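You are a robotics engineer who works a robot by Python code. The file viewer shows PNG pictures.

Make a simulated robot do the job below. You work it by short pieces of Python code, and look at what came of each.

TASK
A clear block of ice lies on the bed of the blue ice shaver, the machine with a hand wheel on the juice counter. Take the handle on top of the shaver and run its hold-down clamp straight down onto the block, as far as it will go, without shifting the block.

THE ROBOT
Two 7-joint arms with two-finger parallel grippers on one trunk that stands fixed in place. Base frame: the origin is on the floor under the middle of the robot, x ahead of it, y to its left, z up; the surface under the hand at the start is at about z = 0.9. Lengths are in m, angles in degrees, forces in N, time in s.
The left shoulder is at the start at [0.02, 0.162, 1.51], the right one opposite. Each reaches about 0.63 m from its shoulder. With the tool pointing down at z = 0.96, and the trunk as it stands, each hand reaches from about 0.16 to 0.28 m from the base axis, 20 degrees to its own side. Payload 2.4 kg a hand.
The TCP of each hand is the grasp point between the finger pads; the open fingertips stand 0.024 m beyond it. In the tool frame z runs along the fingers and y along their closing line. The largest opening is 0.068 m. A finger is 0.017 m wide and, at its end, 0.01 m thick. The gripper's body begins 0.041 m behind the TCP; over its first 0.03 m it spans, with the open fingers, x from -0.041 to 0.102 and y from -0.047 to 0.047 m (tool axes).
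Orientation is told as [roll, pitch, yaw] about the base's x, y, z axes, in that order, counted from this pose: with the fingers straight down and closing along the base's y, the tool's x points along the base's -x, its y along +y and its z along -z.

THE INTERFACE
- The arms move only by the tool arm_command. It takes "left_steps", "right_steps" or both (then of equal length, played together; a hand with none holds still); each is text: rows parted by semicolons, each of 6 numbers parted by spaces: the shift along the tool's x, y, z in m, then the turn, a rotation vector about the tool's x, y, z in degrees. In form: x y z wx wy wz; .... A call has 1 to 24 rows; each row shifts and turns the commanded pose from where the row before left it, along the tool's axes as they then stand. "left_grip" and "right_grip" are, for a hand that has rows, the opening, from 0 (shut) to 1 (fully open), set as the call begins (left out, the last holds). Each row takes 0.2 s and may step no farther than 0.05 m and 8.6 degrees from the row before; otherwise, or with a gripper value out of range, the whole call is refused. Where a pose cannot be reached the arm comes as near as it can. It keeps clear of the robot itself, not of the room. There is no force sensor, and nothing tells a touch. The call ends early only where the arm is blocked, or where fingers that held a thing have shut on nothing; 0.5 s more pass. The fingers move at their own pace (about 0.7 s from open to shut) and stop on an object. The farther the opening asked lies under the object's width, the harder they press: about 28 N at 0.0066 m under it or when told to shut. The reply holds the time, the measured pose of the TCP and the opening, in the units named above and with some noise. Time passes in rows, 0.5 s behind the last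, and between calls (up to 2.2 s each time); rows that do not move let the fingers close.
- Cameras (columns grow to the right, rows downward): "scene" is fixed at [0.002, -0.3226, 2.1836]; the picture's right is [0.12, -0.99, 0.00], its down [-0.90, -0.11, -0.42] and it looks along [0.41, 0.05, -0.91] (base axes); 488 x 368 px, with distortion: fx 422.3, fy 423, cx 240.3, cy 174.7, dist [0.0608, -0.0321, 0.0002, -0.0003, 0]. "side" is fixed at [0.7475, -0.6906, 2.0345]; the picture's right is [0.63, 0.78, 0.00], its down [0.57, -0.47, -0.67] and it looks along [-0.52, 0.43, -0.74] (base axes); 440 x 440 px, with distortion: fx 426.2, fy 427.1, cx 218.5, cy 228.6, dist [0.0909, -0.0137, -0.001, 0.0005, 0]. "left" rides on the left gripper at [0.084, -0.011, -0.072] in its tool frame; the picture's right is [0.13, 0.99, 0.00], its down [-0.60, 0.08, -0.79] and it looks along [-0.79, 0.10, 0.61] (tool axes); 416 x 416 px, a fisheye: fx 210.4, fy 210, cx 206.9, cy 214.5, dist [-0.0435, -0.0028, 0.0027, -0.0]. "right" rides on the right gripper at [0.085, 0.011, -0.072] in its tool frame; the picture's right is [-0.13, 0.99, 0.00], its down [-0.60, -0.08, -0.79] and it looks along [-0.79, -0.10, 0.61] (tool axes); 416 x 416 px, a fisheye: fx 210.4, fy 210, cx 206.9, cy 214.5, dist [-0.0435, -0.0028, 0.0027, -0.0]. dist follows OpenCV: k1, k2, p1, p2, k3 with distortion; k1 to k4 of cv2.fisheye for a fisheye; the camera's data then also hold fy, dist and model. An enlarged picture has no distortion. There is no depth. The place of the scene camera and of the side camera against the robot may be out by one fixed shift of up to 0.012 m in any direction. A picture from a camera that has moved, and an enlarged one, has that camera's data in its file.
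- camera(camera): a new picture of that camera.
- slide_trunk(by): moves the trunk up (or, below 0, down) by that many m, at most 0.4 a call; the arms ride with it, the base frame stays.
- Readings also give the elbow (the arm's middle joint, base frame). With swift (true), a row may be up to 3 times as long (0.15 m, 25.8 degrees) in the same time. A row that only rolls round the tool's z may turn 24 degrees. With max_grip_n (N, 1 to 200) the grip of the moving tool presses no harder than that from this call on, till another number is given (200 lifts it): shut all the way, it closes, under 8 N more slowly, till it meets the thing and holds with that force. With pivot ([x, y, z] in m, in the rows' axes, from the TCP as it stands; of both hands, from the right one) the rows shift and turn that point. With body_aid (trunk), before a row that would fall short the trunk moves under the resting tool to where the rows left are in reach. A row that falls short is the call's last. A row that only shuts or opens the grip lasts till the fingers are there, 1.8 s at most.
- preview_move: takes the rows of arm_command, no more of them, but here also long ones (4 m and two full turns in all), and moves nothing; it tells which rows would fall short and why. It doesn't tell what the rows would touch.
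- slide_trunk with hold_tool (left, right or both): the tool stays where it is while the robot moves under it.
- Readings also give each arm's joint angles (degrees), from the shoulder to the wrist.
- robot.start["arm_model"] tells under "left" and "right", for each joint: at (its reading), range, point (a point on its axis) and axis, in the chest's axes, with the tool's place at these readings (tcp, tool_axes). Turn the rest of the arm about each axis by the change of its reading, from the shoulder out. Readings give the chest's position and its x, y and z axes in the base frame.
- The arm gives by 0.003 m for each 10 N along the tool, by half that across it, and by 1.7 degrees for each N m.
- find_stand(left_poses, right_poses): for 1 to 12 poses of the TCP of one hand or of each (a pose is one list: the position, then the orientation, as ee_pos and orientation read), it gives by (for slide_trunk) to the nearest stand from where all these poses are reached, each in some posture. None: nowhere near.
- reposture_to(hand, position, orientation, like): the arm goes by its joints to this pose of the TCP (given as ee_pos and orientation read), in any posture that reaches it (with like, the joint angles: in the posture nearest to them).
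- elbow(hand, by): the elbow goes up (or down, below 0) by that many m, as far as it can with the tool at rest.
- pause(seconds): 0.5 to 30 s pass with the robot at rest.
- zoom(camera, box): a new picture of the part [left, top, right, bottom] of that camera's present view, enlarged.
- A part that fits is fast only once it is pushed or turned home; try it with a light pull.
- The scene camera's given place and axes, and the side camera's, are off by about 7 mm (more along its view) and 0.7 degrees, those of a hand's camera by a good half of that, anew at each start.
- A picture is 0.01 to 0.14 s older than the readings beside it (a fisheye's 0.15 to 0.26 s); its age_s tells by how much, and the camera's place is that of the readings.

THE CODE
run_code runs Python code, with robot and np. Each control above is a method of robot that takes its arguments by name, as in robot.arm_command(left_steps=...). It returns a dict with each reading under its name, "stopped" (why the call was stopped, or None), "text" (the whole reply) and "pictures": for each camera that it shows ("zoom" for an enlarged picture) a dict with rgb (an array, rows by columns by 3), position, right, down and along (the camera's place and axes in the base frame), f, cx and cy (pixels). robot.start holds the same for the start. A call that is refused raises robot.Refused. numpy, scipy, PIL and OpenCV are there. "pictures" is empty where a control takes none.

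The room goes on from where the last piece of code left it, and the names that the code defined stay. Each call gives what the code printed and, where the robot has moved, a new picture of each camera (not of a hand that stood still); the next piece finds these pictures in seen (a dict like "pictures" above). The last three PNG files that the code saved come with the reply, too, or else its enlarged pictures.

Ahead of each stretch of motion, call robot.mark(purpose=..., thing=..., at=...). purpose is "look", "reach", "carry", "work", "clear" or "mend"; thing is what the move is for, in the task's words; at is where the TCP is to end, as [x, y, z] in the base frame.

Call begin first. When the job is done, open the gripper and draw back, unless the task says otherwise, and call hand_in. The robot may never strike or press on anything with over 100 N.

Request:
begin()

```text
The code runs in /workdir/runs/start0.
clock: 0.0
left_ee_pos: [0.2772, -0.0078, 1.6606]
left_orientation: [0.0, 0.0, 0.0]
left_finger_gap: 0.0676
left_joint angles: [150.1, 0.5, -109.3, 50.8, 148.3, -114.9, 53.3]
left_elbow: [0.1472, 0.1415, 1.7124]
right_ee_pos: [0.2282, -0.2739, 1.5923]
right_orientation: [0.1, 0.0, 0.2]
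right_finger_gap: 0.0679
right_joint angles: [-2.1, 123.1, 38.9, 98.5, -47.8, 114.2, -149.6]
right_elbow: [0.0454, -0.353, 1.6525]
trunk travel left (down, up): [-0.723, 0.127]
chest position: [0.0047, -0.003, 1.5102]
chest axes: [[1.0, -0.0002, -0.0048], [0.0002, 1.0, 0.002], [0.0048, -0.002, 1.0]]
at 0 s; pictures: scene, right, left, side
```

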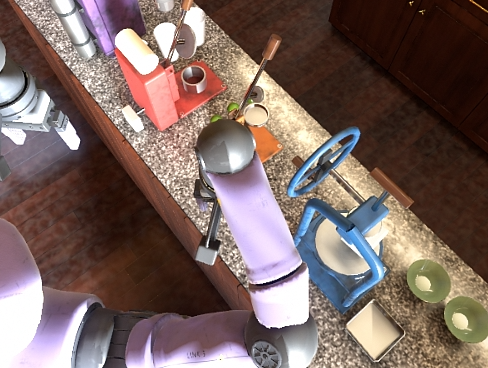

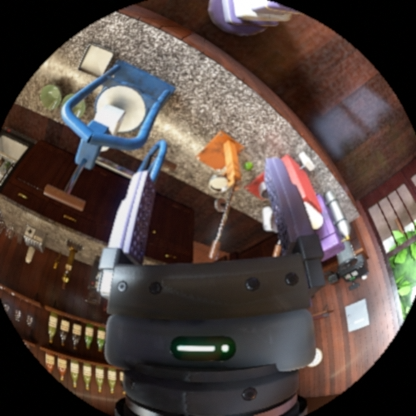

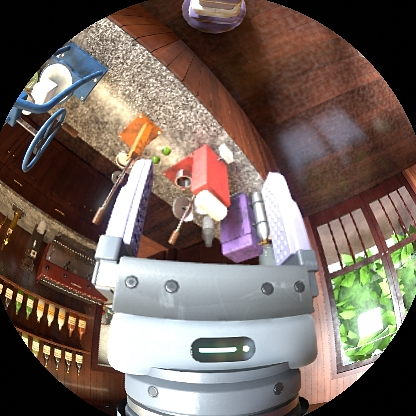

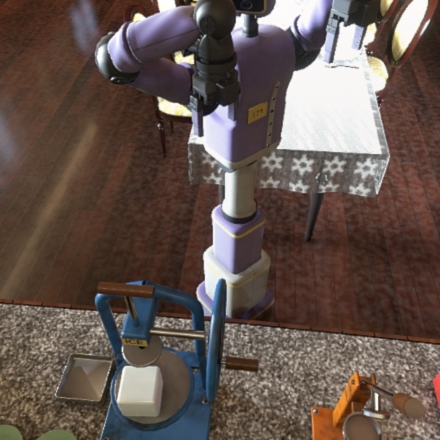

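```python
import json
from PIL import Image
print(robot.start.keys())
print(robot.start['text'])
print(json.dumps(robot.start['arm_model']))
for k,v in robot.start['pictures'].items():
    print(k,{a:(b if a!='rgb' else b.shape) for a,b in v.items()})
z1=robot.zoom(camera='scene',box=[280,120,440,320])
z2=robot.zoom(camera='side',box=[80,260,260,440])
z3=robot.zoom(camera='right',box=[20,60,180,220])
for z in (z1,z2,z3):
    print({a:(b if a!='rgb' else b.shape) for a,b in z['pictures']['zoom'].items()})
```

```text
dict_keys(['stopped', 'text', 'clock', 'left_ee_pos', 'left_orientation', 'left_finger_gap', 'left_joint angles', 'left_elbow', 'right_ee_pos', 'right_orientation', 'right_finger_gap', 'right_joint angles', 'right_elbow', 'trunk travel left (down, up)', 'chest position', 'chest axes', 'pictures', 'arm_model'])
clock: 0.0
left_ee_pos: [0.2772, -0.0078, 1.6606]
left_orientation: [0.0, 0.0, 0.0]
left_finger_gap: 0.0676
left_joint angles: [150.1, 0.5, -109.3, 50.8, 148.3, -114.9, 53.3]
left_elbow: [0.1472, 0.1415, 1.7124]
right_ee_pos: [0.2282, -0.2739, 1.5923]
right_orientation: [0.1, 0.0, 0.2]
right_finger_gap: 0.0679
right_joint angles: [-2.1, 123.1, 38.9, 98.5, -47.8, 114.2, -149.6]
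right_elbow: [0.0454, -0.353, 1.6525]
trunk travel left (down, up): [-0.723, 0.127]
chest position: [0.0047, -0.003, 1.5102]
chest axes: [[1.0, -0.0002, -0.0048], [0.0002, 1.0, 0.002], [0.0048, -0.002, 1.0]]
{"left": {"at": [150.07, 0.52, -109.26, 50.83, 148.28, -114.92, 53.31], "range": [[-66.0, 170.0], [-23.0, 147.0], [-147.0, 147.0], [2.0, 144.0], [-164.0, 164.0], [-115.0, 115.0], [-172.0, 172.0]], "point": [[0.0155, 0.1041, 0.0001], [0.0155, 0.1653, 0.0], [0.0512, 0.1661, 0.0623], [0.1419, 0.1431, 0.2036], [0.1852, 0.1077, 0.254], [0.2661, -0.0012, 0.3184], [0.2666, -0.0014, 0.2634]], "axis": [[0.0, -1.0, 0.002], [-0.8681, 0.001, 0.4964], [-0.4964, -0.0108, -0.868], [0.818, 0.3289, -0.4719], [-0.5388, 0.7253, -0.4286], [-0.8016, -0.5978, -0.0038], [-0.0078, 0.0042, 1.0]], "slides": [false, false, false, false, false, false, false], "tcp": [0.2674, -0.0019, 0.1524], "tool_axes": [[-1.0, -0.0003, -0.0078], [-0.0003, 1.0, -0.0042], [0.0078, -0.0042, -1.0]]}, "right": {"at": [-2.07, 123.15, 38.95, 98.46, -47.78, 114.16, -149.59], "range": [[-66.0, 170.0], [-23.0, 147.0], [-147.0, 147.0], [2.0, 144.0], [-164.0, 164.0], [-115.0, 115.0], [-172.0, 172.0]], "point": [[0.0155, -0.0981, 0.0005], [0.0155, -0.1592, 0.0006], [0.0168, -0.2192, 0.04], [0.0407, -0.3502, 0.1449], [0.0996, -0.3377, 0.1902], [0.2172, -0.2681, 0.2523], [0.2176, -0.2682, 0.1973]], "axis": [[0.0, -1.0, 0.002], [-0.9994, 0.0001, 0.0332], [0.0182, -0.8362, 0.5482], [-0.6066, 0.4266, 0.6708], [0.7834, 0.464, 0.4134], [-0.5075, 0.8616, -0.0052], [0.0066, -0.0022, -1.0]], "slides": [false, false, false, false, false, false, false], "tcp": [0.2183, -0.2684, 0.0863], "tool_axes": [[-1.0, -0.0016, -0.0066], [-0.0016, 1.0, -0.0022], [0.0066, -0.0022, -1.0]]}}
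scene {'position': array([ 2.0000e-03, -3.2260e-01,  2.1836e+00]), 'right': array([ 0.118, -0.993,  0.   ]), 'down': array([-0.9029, -0.1072, -0.4163]), 'along': array([ 0.4134,  0.0491, -0.9092]), 'f': 422.3, 'cx': 240.3, 'cy': 174.7, 'fy': 423.0, 'dist': array([ 0.0608, -0.0321,  0.0002, -0.0003,  0.    ]), 'model': 'radial', 'age_s': 0.091, 'rgb': (368, 488, 3)}
right {'position': array([ 0.1441, -0.2648,  1.664 ]), 'right': array([0.1283, 0.9917, 0.0033]), 'down': array([ 0.605 , -0.0809,  0.7921]), 'along': array([ 0.7858, -0.0996, -0.6103]), 'f': 210.4, 'cx': 206.9, 'cy': 214.5, 'fy': 210.0, 'dist': array([-0.0435, -0.0028,  0.0027, -0.    ]), 'model': 'fisheye', 'age_s': 0.2, 'rgb': (416, 416, 3)}
left {'position': array([ 0.1942, -0.0203,  1.7303]), 'right': array([-1.294e-01,  9.916e-01,  2.000e-04]), 'down': array([0.603 , 0.0786, 0.7938]), 'along': array([ 0.7872,  0.1029, -0.6082]), 'f': 210.4, 'cx': 206.9, 'cy': 214.5, 'fy': 210.0, 'dist': array([-0.0435, -0.0028,  0.0027, -0.    ]), 'model': 'fisheye', 'age_s': 0.216, 'rgb': (416, 416, 3)}
side {'position': array([ 0.7475, -0.6906,  2.0345]), 'right': array([0.6308, 0.7759, 0.    ]), 'down': array([ 0.5732, -0.4661, -0.6739]), 'along': array([-0.5229,  0.4251, -0.7388]), 'f': 426.2, 'cx': 218.5, 'cy': 228.6, 'fy': 427.1, 'dist': array([ 0.0909, -0.0137, -0.001 ,  0.0005,  0.    ]), 'model': 'radial', 'age_s': 0.112, 'rgb': (440, 440, 3)}
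{'position': array([ 2.0000e-03, -3.2260e-01,  2.1836e+00]), 'right': array([ 0.118, -0.993,  0.   ]), 'down': array([-0.9029, -0.1072, -0.4163]), 'along': array([ 0.4134,  0.0491, -0.9092]), 'f': 792.2, 'cx': 21.8, 'cy': 102.2, 'age_s': 0.091, 'rgb': (372, 488, 3)}
{'position': array([ 0.7475, -0.6906,  2.0345]), 'right': array([0.6308, 0.7759, 0.    ]), 'down': array([ 0.5732, -0.4661, -0.6739]), 'along': array([-0.5229,  0.4251, -0.7388]), 'f': 1049.5, 'cx': 337.9, 'cy': -73.0, 'age_s': 0.112, 'rgb': (440, 440, 3)}
{'position': array([ 0.1441, -0.2648,  1.664 ]), 'right': array([0.1283, 0.9917, 0.0033]), 'down': array([ 0.605 , -0.0809,  0.7921]), 'along': array([ 0.7858, -0.0996, -0.6103]), 'f': 190.5, 'cx': 408.4, 'cy': 408.4, 'age_s': 0.2, 'rgb': (416, 416, 3)}
at 0 s; pictures: 002_zoom.png, 003_zoom.png, 004_zoom.png
```

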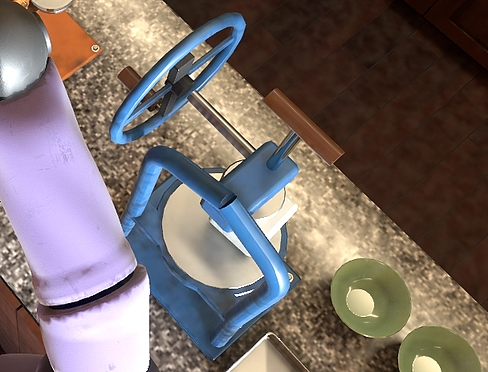

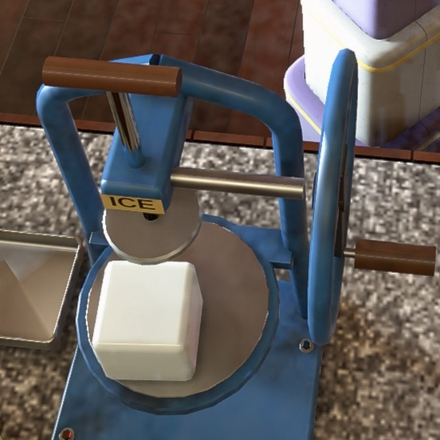

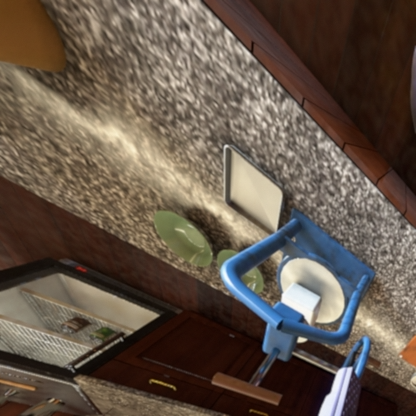

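```python
import cv2
def Z(cam,box,name=None,up=2):
    z=robot.zoom(camera=cam,box=box)['pictures']['zoom']
    if name:
        im=Image.fromarray(z['rgb']); im=im.resize((im.width*up,im.height*up),Image.LANCZOS); im.save(name)
    return z
a=Z('scene',[340,155,430,235],'a.png')
b=Z('side',[90,270,180,360],'b.png')
c=Z('side',[100,330,195,425],'c.png')
for z in (a,b,c): print(z['f'],z['cx'],z['cy'],z['rgb'].shape)
```

```text
1975.9 -427.7 91.7 (372, 488, 3)
2100.9 628.3 -201.8 (440, 440, 3)
1992.9 548.1 -464.8 (440, 440, 3)
at 0 s; pictures: a.png, b.png, c.png
```

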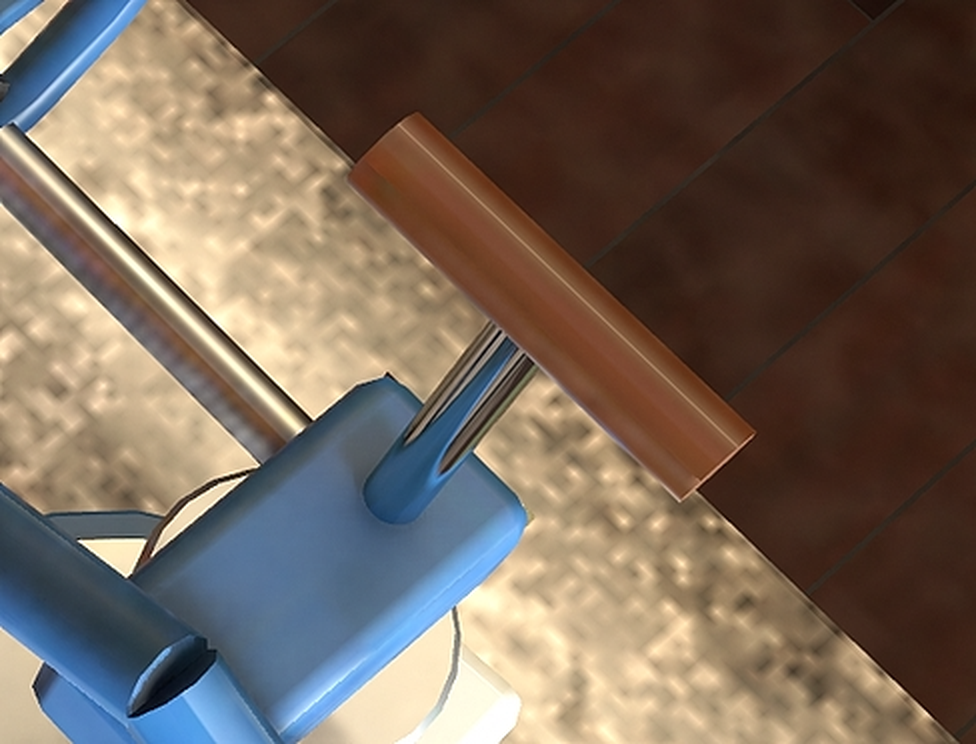

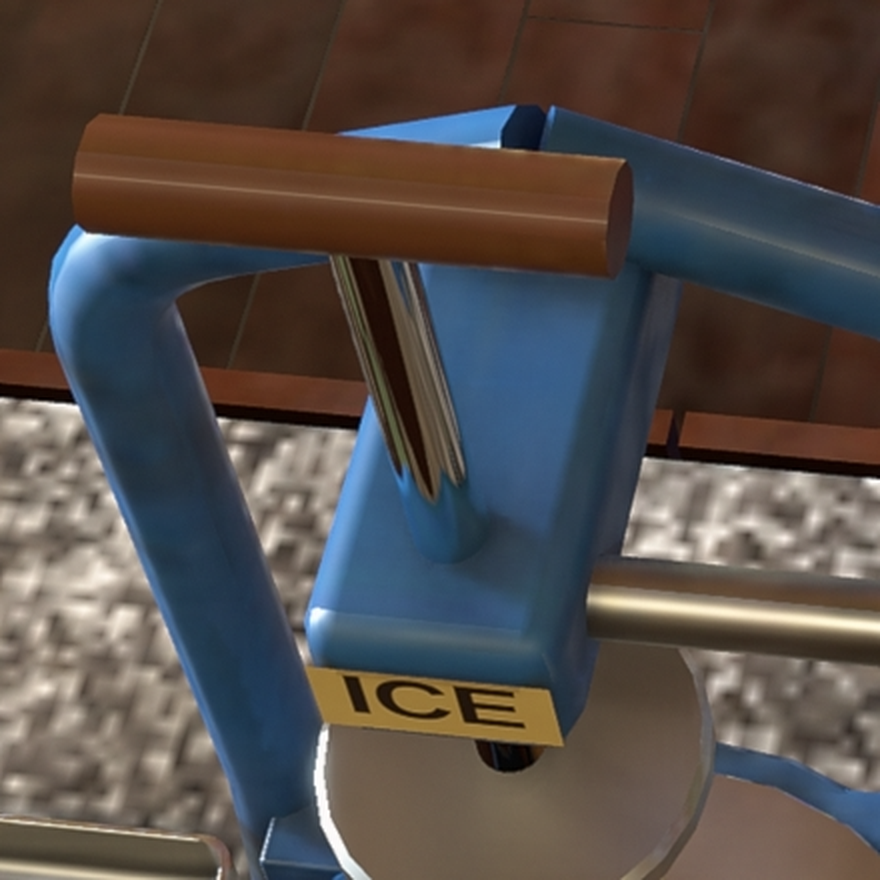

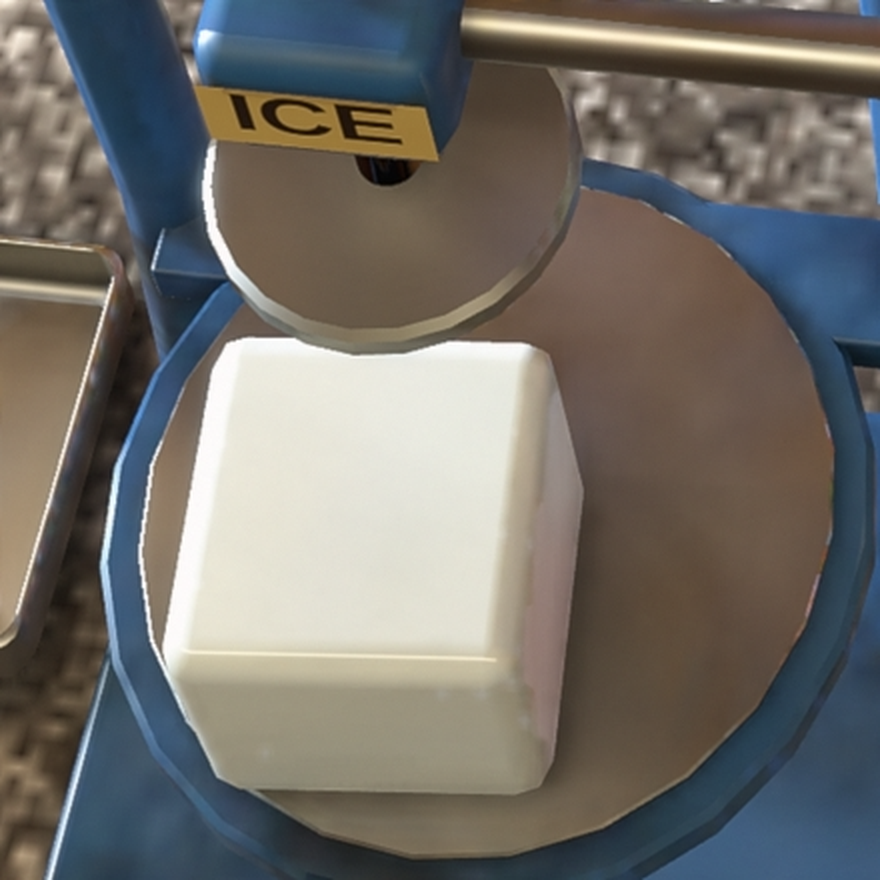

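```python
def ray(z,u,v,up=2):
    u=(u+0.5)/up-0.5; v=(v+0.5)/up-0.5
    if 'model' in z:
        K=np.array([[z['f'],0,z['cx']],[0,z['fy'],z['cy']],[0,0,1.]])
        pt=np.array([[[u,v]]],float)
        x,y=(cv2.fisheye.undistortPoints(pt,K,np.array(z['dist'],float)) if z['model']=='fisheye' else cv2.undistortPoints(pt,K,np.array(z['dist'],float)))[0,0]
    else:
        x=(u-z['cx'])/z['f']; y=(v-z['cy'])/z['f']
    d=x*np.array(z['right'])+y*np.array(z['down'])+np.array(z['along'])
    return np.array(z['position']),d/np.linalg.norm(d)
def tri(*rs):
    A=np.zeros((3,3));B=np.zeros(3)
    for o,d in rs:
        M=np.eye(3)-np.outer(d,d);A+=M;B+=M@o
    p=np.linalg.solve(A,B)
    return p,[float(np.linalg.norm(np.cross(p-o,d))) for o,d in rs]
def atz(r,z):
    o,d=r; return o+d*(z-o[2])/d[2]
def proj(z,p,up=2):
    q=np.array(p)-z['position']
    c=np.array([q@z['right'],q@z['down'],q@z['along']])
    if 'model' in z:
        K=np.array([[z['f'],0,z['cx']],[0,z['fy'],z['cy']],[0,0,1.]])
        fn=cv2.fisheye.projectPoints if z['model']=='fisheye' else cv2.projectPoints
        uv=fn(c.reshape(1,1,3),np.zeros(3),np.zeros(3),K,np.array(z['dist'],float))[0].ravel()
    else:
        uv=np.array([z['cx']+z['f']*c[0]/c[2],z['cy']+z['f']*c[1]/c[2]])
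    return (uv+0.5)*up-0.5
np.set_printoptions(precision=4,suppress=True)
e1=tri(ray(a,382,146),ray(b,620,218));e2=tri(ray(a,718,467),ray(b,88,172));rb=tri(ray(a,397,492),ray(b,448,530))
print(e1,e2,rb)
H=(e1[0]+e2[0])/2;d=e1[0]-e2[0];print(H,d,np.linalg.norm(d),np.degrees(np.arctan2(d[1],d[0])))
print('diam',117/2/b['f']*((H-b['position'])@b['along']))
# rod meets plate
o,dd=ray(b,510,742)
t=np.linalg.lstsq(dd[:2,None],(rb[0]-o)[:2],rcond=None)[0];print('plate top',o+dd*t)
print(proj(robot.start['pictures']['right'],H,1))
r1=Z('right',[35,165,100,230],'a.png')
r2=Z('right',[70,80,150,160],'b.png')
r3=Z('left',[0,55,90,145],'c.png')
for z in (r1,r2,r3): print(z['f'],z['cx'],z['cy'],z['rgb'].shape,z['along'])
```

```text
(array([ 0.3747, -0.529 ,  1.4524]), [0.004582973843881202, 0.004582973843881315]) (array([ 0.3114, -0.5931,  1.4534]), [0.004843376441088033, 0.004843376441088139]) (array([ 0.3432, -0.5616,  1.3444]), [0.005443865804265071, 0.005443865804264773])
[ 0.3431 -0.5611  1.4529] [ 0.0633  0.0641 -0.001 ] 0.0901061582848732 45.331935290305154
diam 0.0193862672676274
plate top [ 0.3451 -0.556   1.2593]
[ 61.5609 202.1734]
696.2 809.8 289.0 (416, 416, 3) [ 0.7858 -0.0996 -0.6103]
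583.9 582.5 574.8 (416, 416, 3) [ 0.7858 -0.0996 -0.6103]
238.0 510.2 510.2 (416, 416, 3) [ 0.7872  0.1029 -0.6082]
at 0 s; pictures: a.png, b.png, c.png
```

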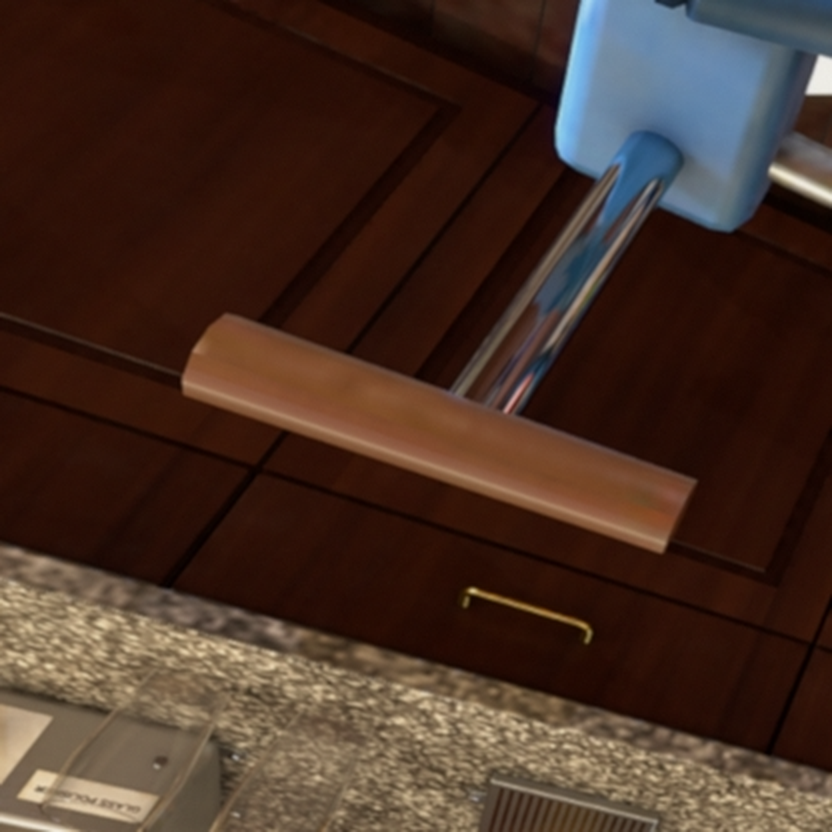

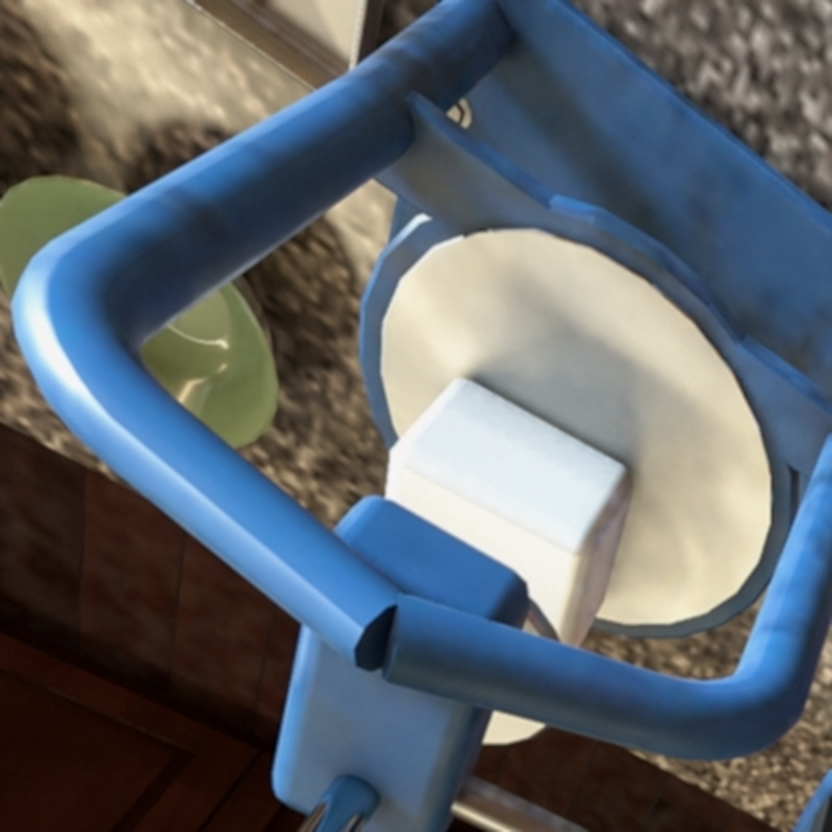

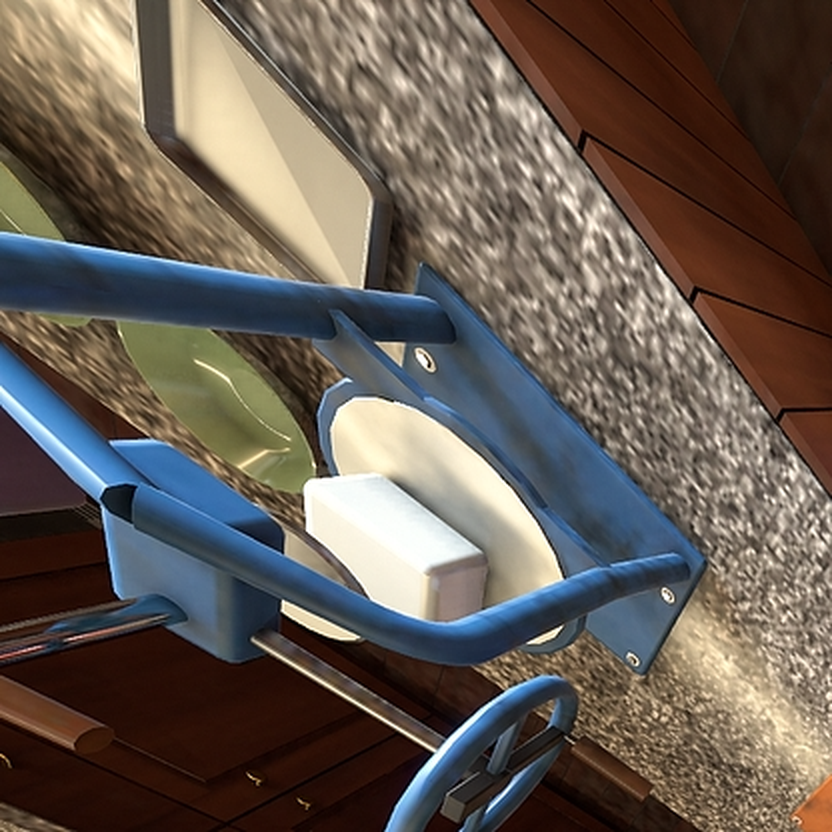

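```python
E1=[ray(a,382,146),ray(b,620,218),ray(r1,680,516),ray(r3,95,741)]
E2=[ray(a,718,467),ray(b,88,172),ray(r1,203,354)]
RB=[ray(a,397,492),ray(b,448,530),ray(r1,651,156),ray(r3,170,610)]
import itertools
for n,R in (('e1',E1),('e2',E2),('rb',RB)):
    print(n,tri(*R))
    for i,j in itertools.combinations(range(len(R)),2): print('   ',i,j,tri(R[i],R[j]))
# block top corner near robot,+side
print('blk top corner',tri(ray(c,540,350),ray(r2,580,552),ray(r3,430,570)))
print('blk top corner2',tri(ray(c,230,345),ray(r2,400,455),ray(r3,310,487)))
print('blk bottom corner',tri(ray(c,583,490),ray(r2,630,468),ray(r3,487,558)))
print('arch top',tri(ray(a,175,677),ray(b,535,125),ray(r2,383,640),ray(r3,118,500)))
l1=Z('left',[0,85,50,135],'a.png')
l2=Z('left',[12,80,57,125],'b.png')
s2=Z('scene',[300,185,400,285],'c.png')
```

```text
e1 (array([ 0.3754, -0.5274,  1.4439]), [0.007906343411126608, 0.005374272668059148, 0.002236142374481508, 0.005315387419030227])
    0 1 (array([ 0.3747, -0.529 ,  1.4524]), [0.004582973843881202, 0.004582973843881315])
    0 2 (array([ 0.3837, -0.5387,  1.4322]), [0.0006948027727028248, 0.0006948027727027975])
    0 3 (array([ 0.3834, -0.539 ,  1.4322]), [0.0003913547991478176, 0.00039135479914767914])
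    1 2 (array([ 0.3716, -0.5232,  1.4448]), [0.0005438481103071508, 0.0005438481103070062])
    1 3 (array([ 0.3746, -0.5215,  1.4443]), [0.0028744208251771544, 0.002874420825177218])
    2 3 (array([ 0.3831, -0.5371,  1.4335]), [1.8394294407988847e-05, 1.8394294408301788e-05])
e2 (array([ 0.3103, -0.5924,  1.4474]), [0.0071273108631491775, 0.0044667019399278595, 0.00425404233501399])
    0 1 (array([ 0.3114, -0.5931,  1.4534]), [0.004843376441088033, 0.004843376441088139])
    0 2 (array([ 0.3177, -0.6052,  1.4337]), [0.00030877993858527587, 0.00030877993858529463])
    1 2 (array([ 0.3083, -0.5875,  1.4457]), [4.807284741586324e-05, 4.807284741584637e-05])
rb (array([ 0.3439, -0.5602,  1.3351]), [0.008767175700962393, 0.00563209171607297, 0.0017775510187459265, 0.006792893528641889])
    0 1 (array([ 0.3432, -0.5616,  1.3444]), [0.005443865804265071, 0.005443865804264773])
    0 2 (array([ 0.3511, -0.5738,  1.3196]), [9.476502130277463e-05, 9.476502130276518e-05])
    0 3 (array([ 0.3525, -0.5746,  1.3174]), [0.0005673216116467481, 0.0005673216116468083])
    1 2 (array([ 0.341 , -0.5564,  1.3377]), [0.0012526878489989197, 0.0012526878489989483])
    1 3 (array([ 0.344 , -0.5537,  1.3355]), [0.0033058991807489056, 0.0033058991807488947])
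    2 3 (array([ 0.354 , -0.5779,  1.315 ]), [4.32695473254549e-05, 4.326954732549899e-05])
blk top corner (array([ 0.3529, -0.538 ,  1.1512]), [0.001967949496849658, 0.006295086123994041, 0.004973505999868914])
blk top corner2 (array([ 0.3079, -0.5918,  1.1515]), [0.0016227763880667875, 0.0048671178793660485, 0.005662289797059846])
blk bottom corner (array([ 0.3542, -0.5376,  1.0753]), [0.003236580791998511, 0.007328365078405408, 0.004676507018910077])
arch top (array([ 0.2877, -0.5042,  1.3527]), [0.01090933227338448, 0.006640295402997113, 0.0026172745529015372, 0.00538913510152631])
at 0 s; pictures: a.png, b.png, c.png
```

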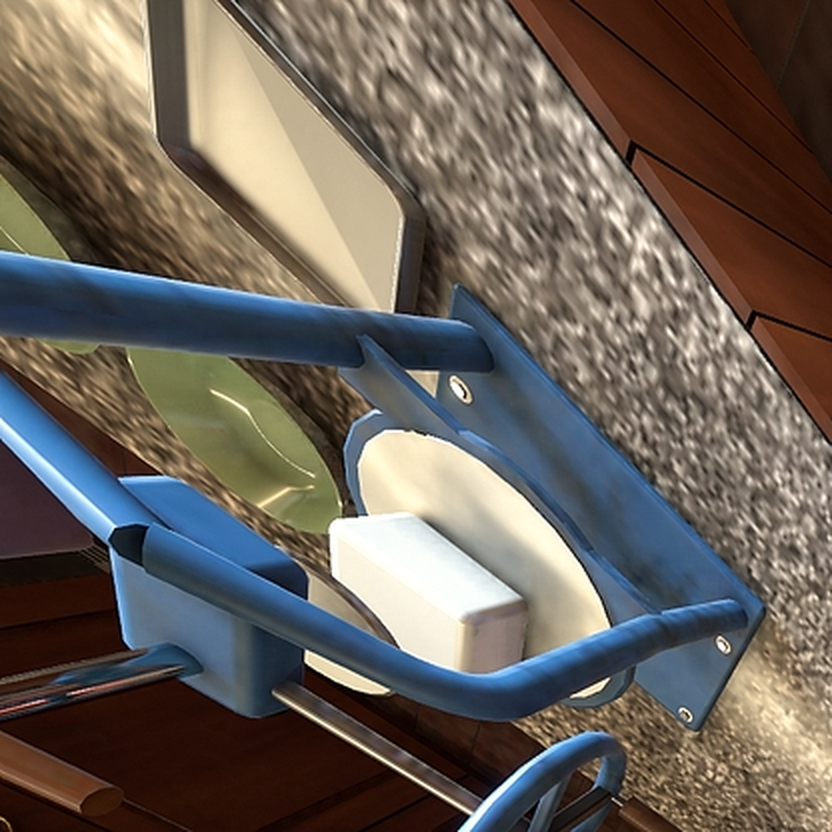

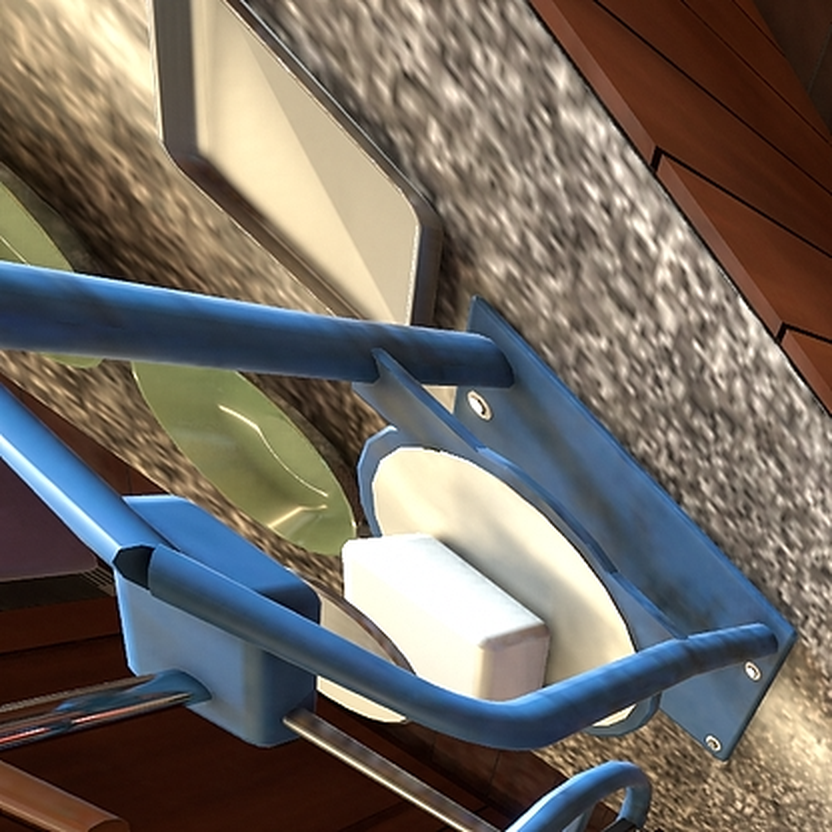

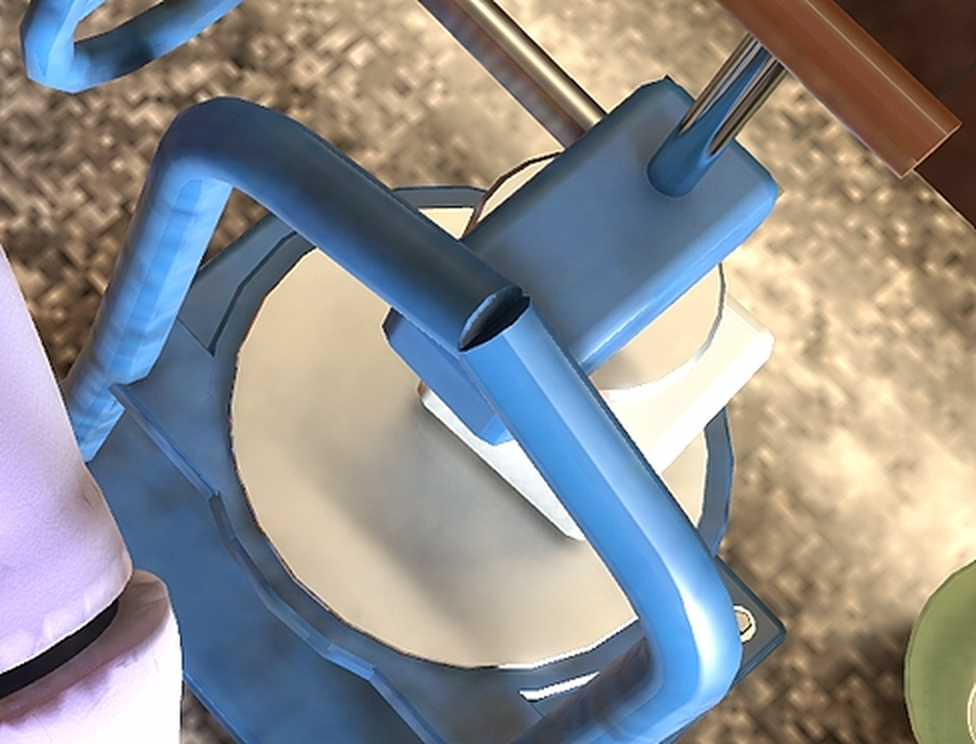

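```python
from PIL import ImageDraw
st=robot.start
def tips(hand):
    p=np.array(st[hand+'_ee_pos']);out=[]
    for sy in (-1,1):
        for dx in (-0.0085,0.0085):
            for dy in (0.034,0.044):
                out.append(p+[dx,sy*dy,-0.024])
    return out
def draw(z,pts,name,up=2,col='red'):
    im=Image.fromarray(z['rgb']); im=im.resize((im.width*up,im.height*up),Image.LANCZOS)
    D=ImageDraw.Draw(im)
    for p in pts:
        u,v=proj(z,p,up); D.ellipse([u-2.5,v-2.5,u+2.5,v+2.5],fill=col)
    im.save(name)
f1=Z('side',[170,70,245,145]);draw(f1,tips('right'),'a.png')
f2=Z('side',[305,0,380,75]);draw(f2,tips('left'),'b.png')
f3=Z('scene',[0,95,95,165]);draw(f3,tips('left'),'c.png')
for z,h in ((f1,'right'),(f2,'left'),(f3,'left')): print(np.array([proj(z,p) for p in tips(h)]).round(0).tolist())
```

```text
[[339.0, 781.0], [287.0, 805.0], [406.0, 832.0], [354.0, 856.0], [673.0, 623.0], [720.0, 600.0], [741.0, 670.0], [789.0, 647.0]]
[[246.0, 742.0], [204.0, 762.0], [327.0, 783.0], [285.0, 802.0], [520.0, 618.0], [559.0, 600.0], [601.0, 655.0], [640.0, 637.0]]
[[722.0, 530.0], [792.0, 537.0], [756.0, 424.0], [825.0, 432.0], [249.0, 479.0], [180.0, 472.0], [289.0, 375.0], [220.0, 368.0]]
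at 0 s; pictures: a.png, b.png, c.png
```

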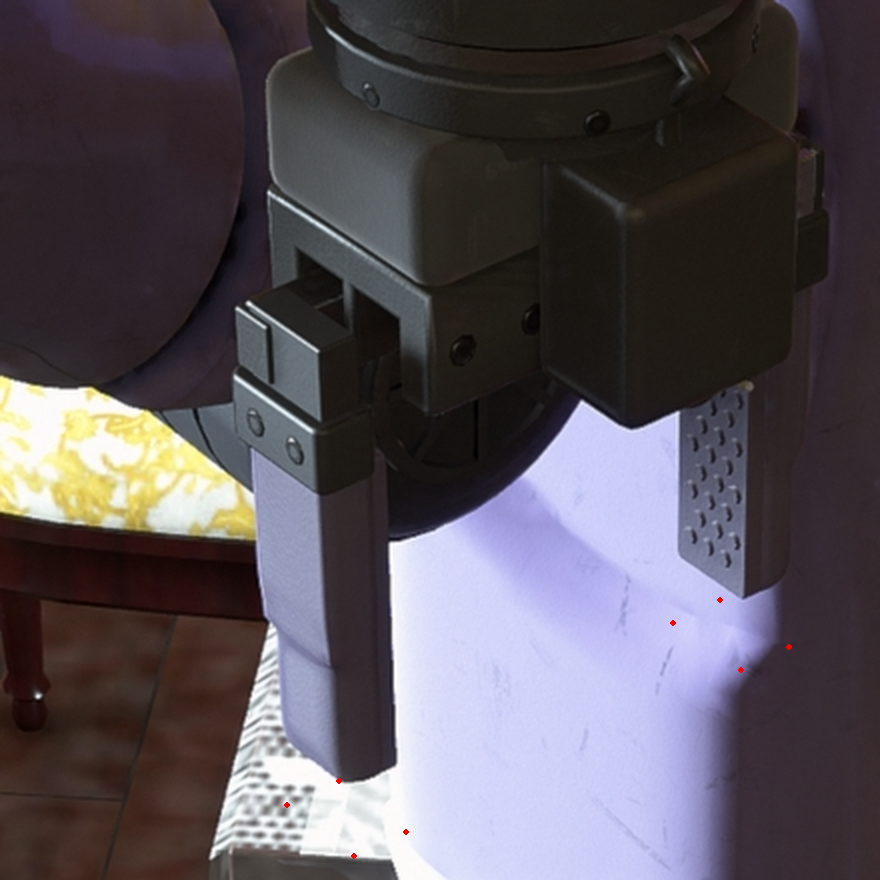

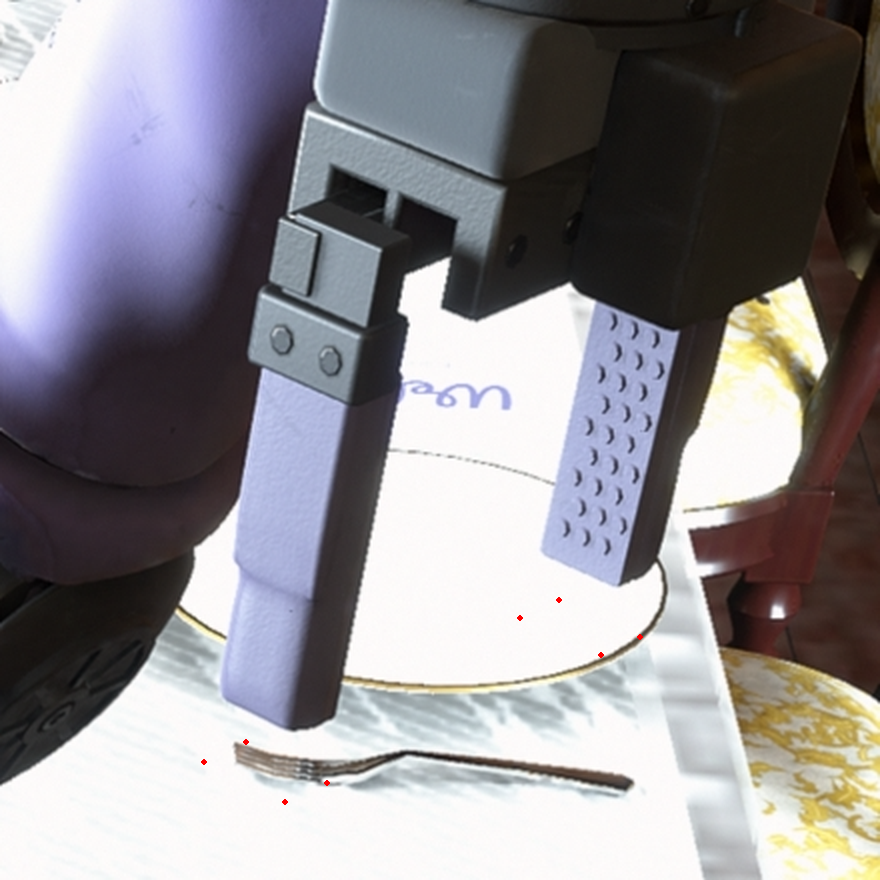

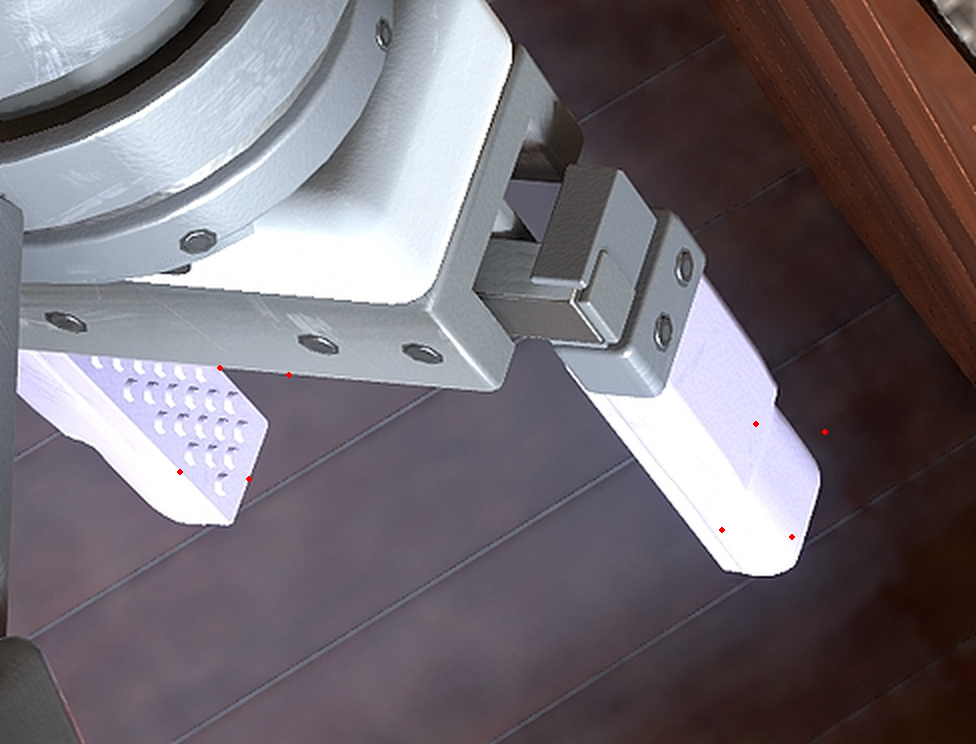

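```python
from scipy.optimize import least_squares
from scipy.spatial.transform import Rotation as Rot
def adj(z,x):
    R=Rot.from_rotvec(x[3:]).as_matrix();w=dict(z)
    w['position']=z['position']+x[:3]
    for k in('right','down','along'): w[k]=R@z[k]
    return w
PR=np.array(st['right_ee_pos']);PL=np.array(st['left_ee_pos']);g=0.0353
ctrl=[(1,f1,PR+[-.0085,g,-.024],678,555),(1,f1,PR+[.0085,g,-.024],745,600),(1,f1,PR+[.0085,-g,-.024],397,767),
(1,f2,PL+[-.0085,g,-.024],540,553),(1,f2,PL+[.0085,g,-.024],620,588),(1,f2,PL+[.0085,-g,-.024],335,720),
(0,f3,PL+[-.0085,g,-.024],231,526),(0,f3,PL+[.0085,g,-.024],270,422),(0,f3,PL+[-.0085,-g,-.024],725,573)]
obs={'e1':[(0,a,382,146),(1,b,620,218),(2,r1,680,516),(3,r3,95,741)],
'e2':[(0,a,718,467),(1,b,88,172),(2,r1,203,354)],
'rb':[(0,a,397,492),(1,b,448,530),(2,r1,651,156),(3,r3,170,610)],
'arch':[(0,a,175,677),(1,b,535,130),(2,r2,383,640),(3,r3,118,500)],
'bt1':[(1,c,540,350),(2,r2,580,552),(3,r3,430,570)],
'bt2':[(1,c,230,345),(2,r2,400,455),(3,r3,310,487)],
'bb1':[(0,s2,417,397),(1,c,583,490),(2,r2,630,468),(3,r3,487,558)],
'screw':[(0,s2,744,622),(2,r2,458,112),(3,r3,426,360)]}
names=list(obs)
x0=np.r_[np.zeros(24),np.concatenate([tri(*[ray(z,u,v) for _,z,u,v in obs[n]])[0] for n in names])]
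def res(x):
    C=x[:24].reshape(4,6);P=dict(zip(names,x[24:].reshape(-1,3)));r=[]
    def e(i,z,p,u,v,s):
        o,d=ray(adj(z,C[i]),u,v); r.extend(np.cross(p-o,d)/s)
    for i,z,p,u,v in ctrl:e(i,z,p,u,v,0.001)
    for n in names:
        for i,z,u,v in obs[n]:e(i,z,P[n],u,v,0.0007 if n in('e1','e2','rb','screw') else 0.002)
    for i in range(4):
        r.extend(C[i,:3]/(0.007 if i<2 else 0.0025));r.extend(C[i,3:]/np.radians(0.45 if i<2 else 0.25))
    r.extend(((P['e1']+P['e2'])/2-P['rb'])[:2]/0.0007);r.append((P['e1'][2]-P['e2'][2])/0.0005)
    return np.array(r)
s=least_squares(res,x0,x_scale=0.01);C=s.x[:24].reshape(4,6);P=dict(zip(names,s.x[24:].reshape(-1,3)))
print(s.cost,C[:,:3],np.degrees(C[:,3:]),P,sep='\n')
print(np.sqrt(np.diag(np.linalg.inv(s.jac.T@s.jac)))[24:].reshape(-1,3))
H=(P['e1']+P['e2'])/2;d=P['e1']-P['e2'];print(H,np.linalg.norm(d),np.degrees(np.arctan2(d[1],d[0])))
ax=(H+P['rb'])[:2]/2
def onaxis(r):
    o,dd=r;t=np.linalg.lstsq(dd[:2,None],ax-o[:2],rcond=None)[0];return o+dd*t
cb=adj(b,C[1]);cc=adj(c,C[1])
print('plate top',onaxis(ray(cb,510,742)),onaxis(ray(cc,388,158)),'bed centre',onaxis(ray(cc,488,505)),'block top centre',onaxis(ray(cc,368,497)))
for zt in(1.145,1.15,1.155): print([atz(ray(cc,*q),zt) for q in((225,338),(545,342),(515,668),(168,658))])
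```

```text
943.4167563828951
[[ 0.0816 -0.0227  0.0134]
 [-0.0108 -0.0021 -0.0286]
 [-0.0096  0.0044 -0.0214]
 [-0.019  -0.0108 -0.0086]]
[[ 1.9956  6.5119  1.4509]
 [ 0.5053  0.7164 -0.8223]
 [-1.6544 -1.1885  0.9412]
 [ 0.7034 -2.3952 -0.2459]]
{'e1': array([ 0.3659, -0.5182,  1.4402]), 'e2': array([ 0.3063, -0.5821,  1.4407]), 'rb': array([ 0.3346, -0.5495,  1.334 ]), 'arch': array([ 0.2799, -0.496 ,  1.3495]), 'bt1': array([ 0.3497, -0.5318,  1.1605]), 'bt2': array([ 0.3061, -0.5831,  1.1612]), 'bb1': array([ 0.3391, -0.5286,  1.0837]), 'screw': array([ 0.2805, -0.7219,  0.7497])}
[[0.0015 0.0014 0.002 ]
 [0.0016 0.0016 0.002 ]
 [0.0016 0.0016 0.0024]
 [0.0018 0.0019 0.0028]
 [0.0022 0.0024 0.0041]
 [0.0022 0.0026 0.0042]
 [0.0022 0.0024 0.0047]
 [0.0029 0.0052 0.0099]]
[ 0.3361 -0.5501  1.4405] 0.08741700857697153 46.98806327645705
plate top [ 0.3357 -0.5488  1.254 ] [ 0.3357 -0.5489  1.2537] bed centre [ 0.3362 -0.5474  1.0833] block top centre [ 0.3288 -0.5719  1.1109]
[array([ 0.2918, -0.5812,  1.145 ]), array([ 0.3395, -0.5258,  1.145 ]), array([ 0.3967, -0.5729,  1.145 ]), array([ 0.3469, -0.6291,  1.145 ])]
[array([ 0.2944, -0.5819,  1.15  ]), array([ 0.3418, -0.5267,  1.15  ]), array([ 0.3987, -0.5736,  1.15  ]), array([ 0.3491, -0.6295,  1.15  ])]
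[array([ 0.2969, -0.5825,  1.155 ]), array([ 0.3441, -0.5277,  1.155 ]), array([ 0.4007, -0.5743,  1.155 ]), array([ 0.3514, -0.6298,  1.155 ])]
at 0 s; pictures: none, as the robot has not moved
```

```python
obs['screw']=obs['screw'][1:]
obs['bb1']=obs['bb1'][1:]
obs['bt3']=[(0,s2,772,340),(1,c,170,655)]
names=list(obs)
x0=np.r_[np.zeros(24),np.concatenate([tri(*[ray(z,u,v) for _,z,u,v in obs[n]])[0] for n in names])]
s=least_squares(res,x0,x_scale=0.01,loss='soft_l1');C=s.x[:24].reshape(4,6);P=dict(zip(names,s.x[24:].reshape(-1,3)))
print(s.cost,C[:,:3],np.degrees(C[:,3:]),P,sep='\n')
for n in names: print(n,np.round(tri(*[ray(adj(z,C[i]),u,v) for i,z,u,v in obs[n]])[1],4))
H=(P['e1']+P['e2'])/2;d=P['e1']-P['e2'];print(H,np.linalg.norm(d),np.degrees(np.arctan2(d[1],d[0])))
ax=(H+P['rb'])[:2]/2
cb=adj(b,C[1]);cc=adj(c,C[1])
print('plate top',onaxis(ray(cb,510,742)),onaxis(ray(cc,388,158)),'bed centre',onaxis(ray(cc,488,505)),'block top centre',onaxis(ray(cc,368,497)))
for zt in(1.15,1.16): print([atz(ray(cc,*q),zt) for q in((225,338),(545,342),(515,668),(168,658))])
```

```text
11.359797682182684
[[ 0.0071 -0.0002 -0.0102]
 [ 0.0058  0.0008 -0.0076]
 [ 0.0021  0.0007  0.0004]
 [ 0.0004 -0.0002  0.0003]]
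[[ 0.7032 -0.0871 -0.3751]
 [-0.153   0.0004  0.2962]
 [ 0.3718 -0.3003  0.1349]
 [-0.0881  0.025  -0.0016]]
{'e1': array([ 0.3795, -0.5266,  1.4406]), 'e2': array([ 0.3158, -0.5911,  1.4406]), 'rb': array([ 0.348 , -0.5589,  1.3314]), 'arch': array([ 0.2922, -0.5035,  1.3482]), 'bt1': array([ 0.358 , -0.5407,  1.1455]), 'bt2': array([ 0.3128, -0.5951,  1.1455]), 'bb1': array([ 0.3594, -0.5401,  1.0696]), 'screw': array([ 0.2474, -0.6152,  0.9164]), 'bt3': array([ 0.3657, -0.6423,  1.1445])}
e1 [0.0002 0.0001 0.0005 0.0003]
e2 [0.0003 0.0001 0.0003]
rb [0.0002 0.0002 0.0004 0.0005]
arch [0.0021 0.0012 0.0017 0.0014]
bt1 [0.001  0.002  0.0017]
bt2 [0.0004 0.0002 0.0005]
bb1 [0.0024 0.0025 0.0018]
screw [0. 0.]
bt3 [0.0003 0.0003]
[ 0.3477 -0.5588  1.4406] 0.09067173730389871 45.32891590484396
plate top [ 0.3479 -0.5586  1.2469] [ 0.3479 -0.5587  1.2466] bed centre [ 0.348  -0.5584  1.0652] block top centre [ 0.3414 -0.5838  1.0961]
[array([ 0.3125, -0.5958,  1.15  ]), array([ 0.3597, -0.5388,  1.15  ]), array([ 0.418 , -0.5852,  1.15  ]), array([ 0.3686, -0.643 ,  1.15  ])]
[array([ 0.3176, -0.5968,  1.16  ]), array([ 0.3642, -0.5405,  1.16  ]), array([ 0.4218, -0.5863,  1.16  ]), array([ 0.373 , -0.6435,  1.16  ])]
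at 0 s; pictures: none, as the robot has not moved
```

```python
U=np.array([np.cos(np.radians(45.3)),np.sin(np.radians(45.3)),0]);V=np.array([U[1],-U[0],0]);EZ=np.array([0,0,1.])
H=np.r_[ax,H[2]]
def mf(p): return np.array([(p-H)@U,(p-H)@V,p[2]])
ca=adj(a,C[0]);cr1=adj(r1,C[2]);cz1=adj(z1['pictures']['zoom'],C[0]);cz2=adj(z2['pictures']['zoom'],C[1])
print('head edges side',[mf(atz(ray(cb,*q),1.328)) for q in((305,620),(340,495),(368,405),(548,640),(600,400))])
print('head edges scene',[mf(atz(ray(ca,*q),1.328)) for q in((355,385),(200,517),(500,535),(350,665),(470,460))])
print('head edges right',[mf(atz(ray(cr1,*q),1.328)) for q in((556,130),(578,10),(690,222))])
print('hub',mf(tri(ray(cz1,188,93,1),ray(cz2,306,188,1))[0]))
R0=np.diag([-1.,1,-1])
def Rof(o): return Rot.from_euler('xyz',o,degrees=True).as_matrix()@R0
def oof(R): return Rot.from_matrix(R@R0.T).as_euler('xyz',degrees=True)
def Rg(th):
    th=np.radians(th);z=np.sin(th)*V-np.cos(th)*EZ;x=-U;return np.c_[x,np.cross(z,x),z]
def rows(p,R,wps):
    out=[]
    for q,S in wps:
        out.append(np.r_[R.T@(q-p),Rot.from_matrix(R.T@S).as_rotvec(degrees=True)]);p,R=q,S
    return '; '.join(' '.join('%.5f'%v for v in r) for r in out)
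def line(p,R,q,S,n,ease=True):
    w=Rot.from_matrix(R.T@S).as_rotvec();out=[]
    for i in range(1,n+1):
        t=i/n
        if ease:t=0.5*t+0.5*(3*t*t-2*t**3)
        out.append((p+(q-p)*t,R@Rot.from_rotvec(w*t).as_matrix()))
    return out
p0=PR.copy();Rr0=Rof(st['right_orientation'])
for off in(-0.038,0.038):
  for th in(24,28,32):
    S=Rg(th);G=H+off*U-0.009*S[:,2];pre=G-0.055*S[:,2]
    w=line(p0,Rr0,pre,S,10)+line(pre,S,G,S,3)+line(G,S,G-0.098*EZ,S,5)
    print(off,th,oof(S),robot.preview_move(right_steps=rows(p0,Rr0,w))['text'])
```

```text
head edges side [array([-0.0228,  0.0194,  1.328 ]), array([-0.0229, -0.0068,  1.328 ]), array([-0.0224, -0.0265,  1.328 ]), array([0.0226, 0.0188, 1.328 ]), array([ 0.0216, -0.032 ,  1.328 ])]
head edges scene [array([0.0245, 0.0133, 1.328 ]), array([ 0.0242, -0.0371,  1.328 ]), array([-0.0214,  0.0121,  1.328 ]), array([-0.0215, -0.0362,  1.328 ]), array([-0.0047,  0.0202,  1.328 ])]
head edges right [array([-0.0231,  0.0105,  1.328 ]), array([-0.0232, -0.0343,  1.328 ]), array([0.0123, 0.0233, 1.328 ])]
hub [ 0.1281 -0.0017  1.3098]
-0.038 24 [-24.    0.   45.3] right hand would fall short: row 3, 4, 5, 6, 7, 8, 9, 10 (row 3: the arm would meet the robot's body; short by 0.014 m and 2.0 degrees; another posture of the arm reaches the last pose; with body_aid the robot looks for a place from which the rows are in reach)
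-0.038 28 [-28.    0.   45.3] right hand would fall short: row 3, 4, 5, 6, 7, 8, 9, 10 (row 3: joint 6, 7 at its end (1 is at the shoulder); short by 0.011 m and 2.0 degrees; another posture of the arm reaches the last pose; with body_aid the robot looks for a place from which the rows are in reach)
-0.038 32 [-32.    0.   45.3] right hand would fall short: row 3, 4, 5, 6, 7, 8, 9, 10 (row 3: joint 6, 7 at its end (1 is at the shoulder); short by 0.008 m and 2.0 degrees; another posture of the arm reaches the last pose; with body_aid the robot looks for a place from which the rows are in reach)
0.038 24 [-24.    0.   45.3] right hand would fall short: row 3, 4, 5, 6, 7, 8, 9, 10 (row 3: the arm would meet the robot's body; short by 0.004 m and 1.0 degrees; another posture of the arm reaches the last pose; with body_aid the robot looks for a place from which the rows are in reach)
0.038 28 [-28.    0.   45.3] right hand would fall short: row 4, 5, 6, 7, 8, 9, 10 (row 4: joint 6, 7 at its end (1 is at the shoulder); short by 0.034 m and 6.0 degrees; another posture of the arm reaches the last pose; with body_aid the robot looks for a place from which the rows are in reach)
0.038 32 [-32.    0.   45.3] right hand would fall short: row 4, 5, 6, 7, 8, 9, 10 (row 4: joint 6, 7 at its end (1 is at the shoulder); short by 0.031 m and 6.0 degrees; another posture of the arm reaches the last pose; with body_aid the robot looks for a place from which the rows are in reach)
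at 0 s; pictures: scene, side
```

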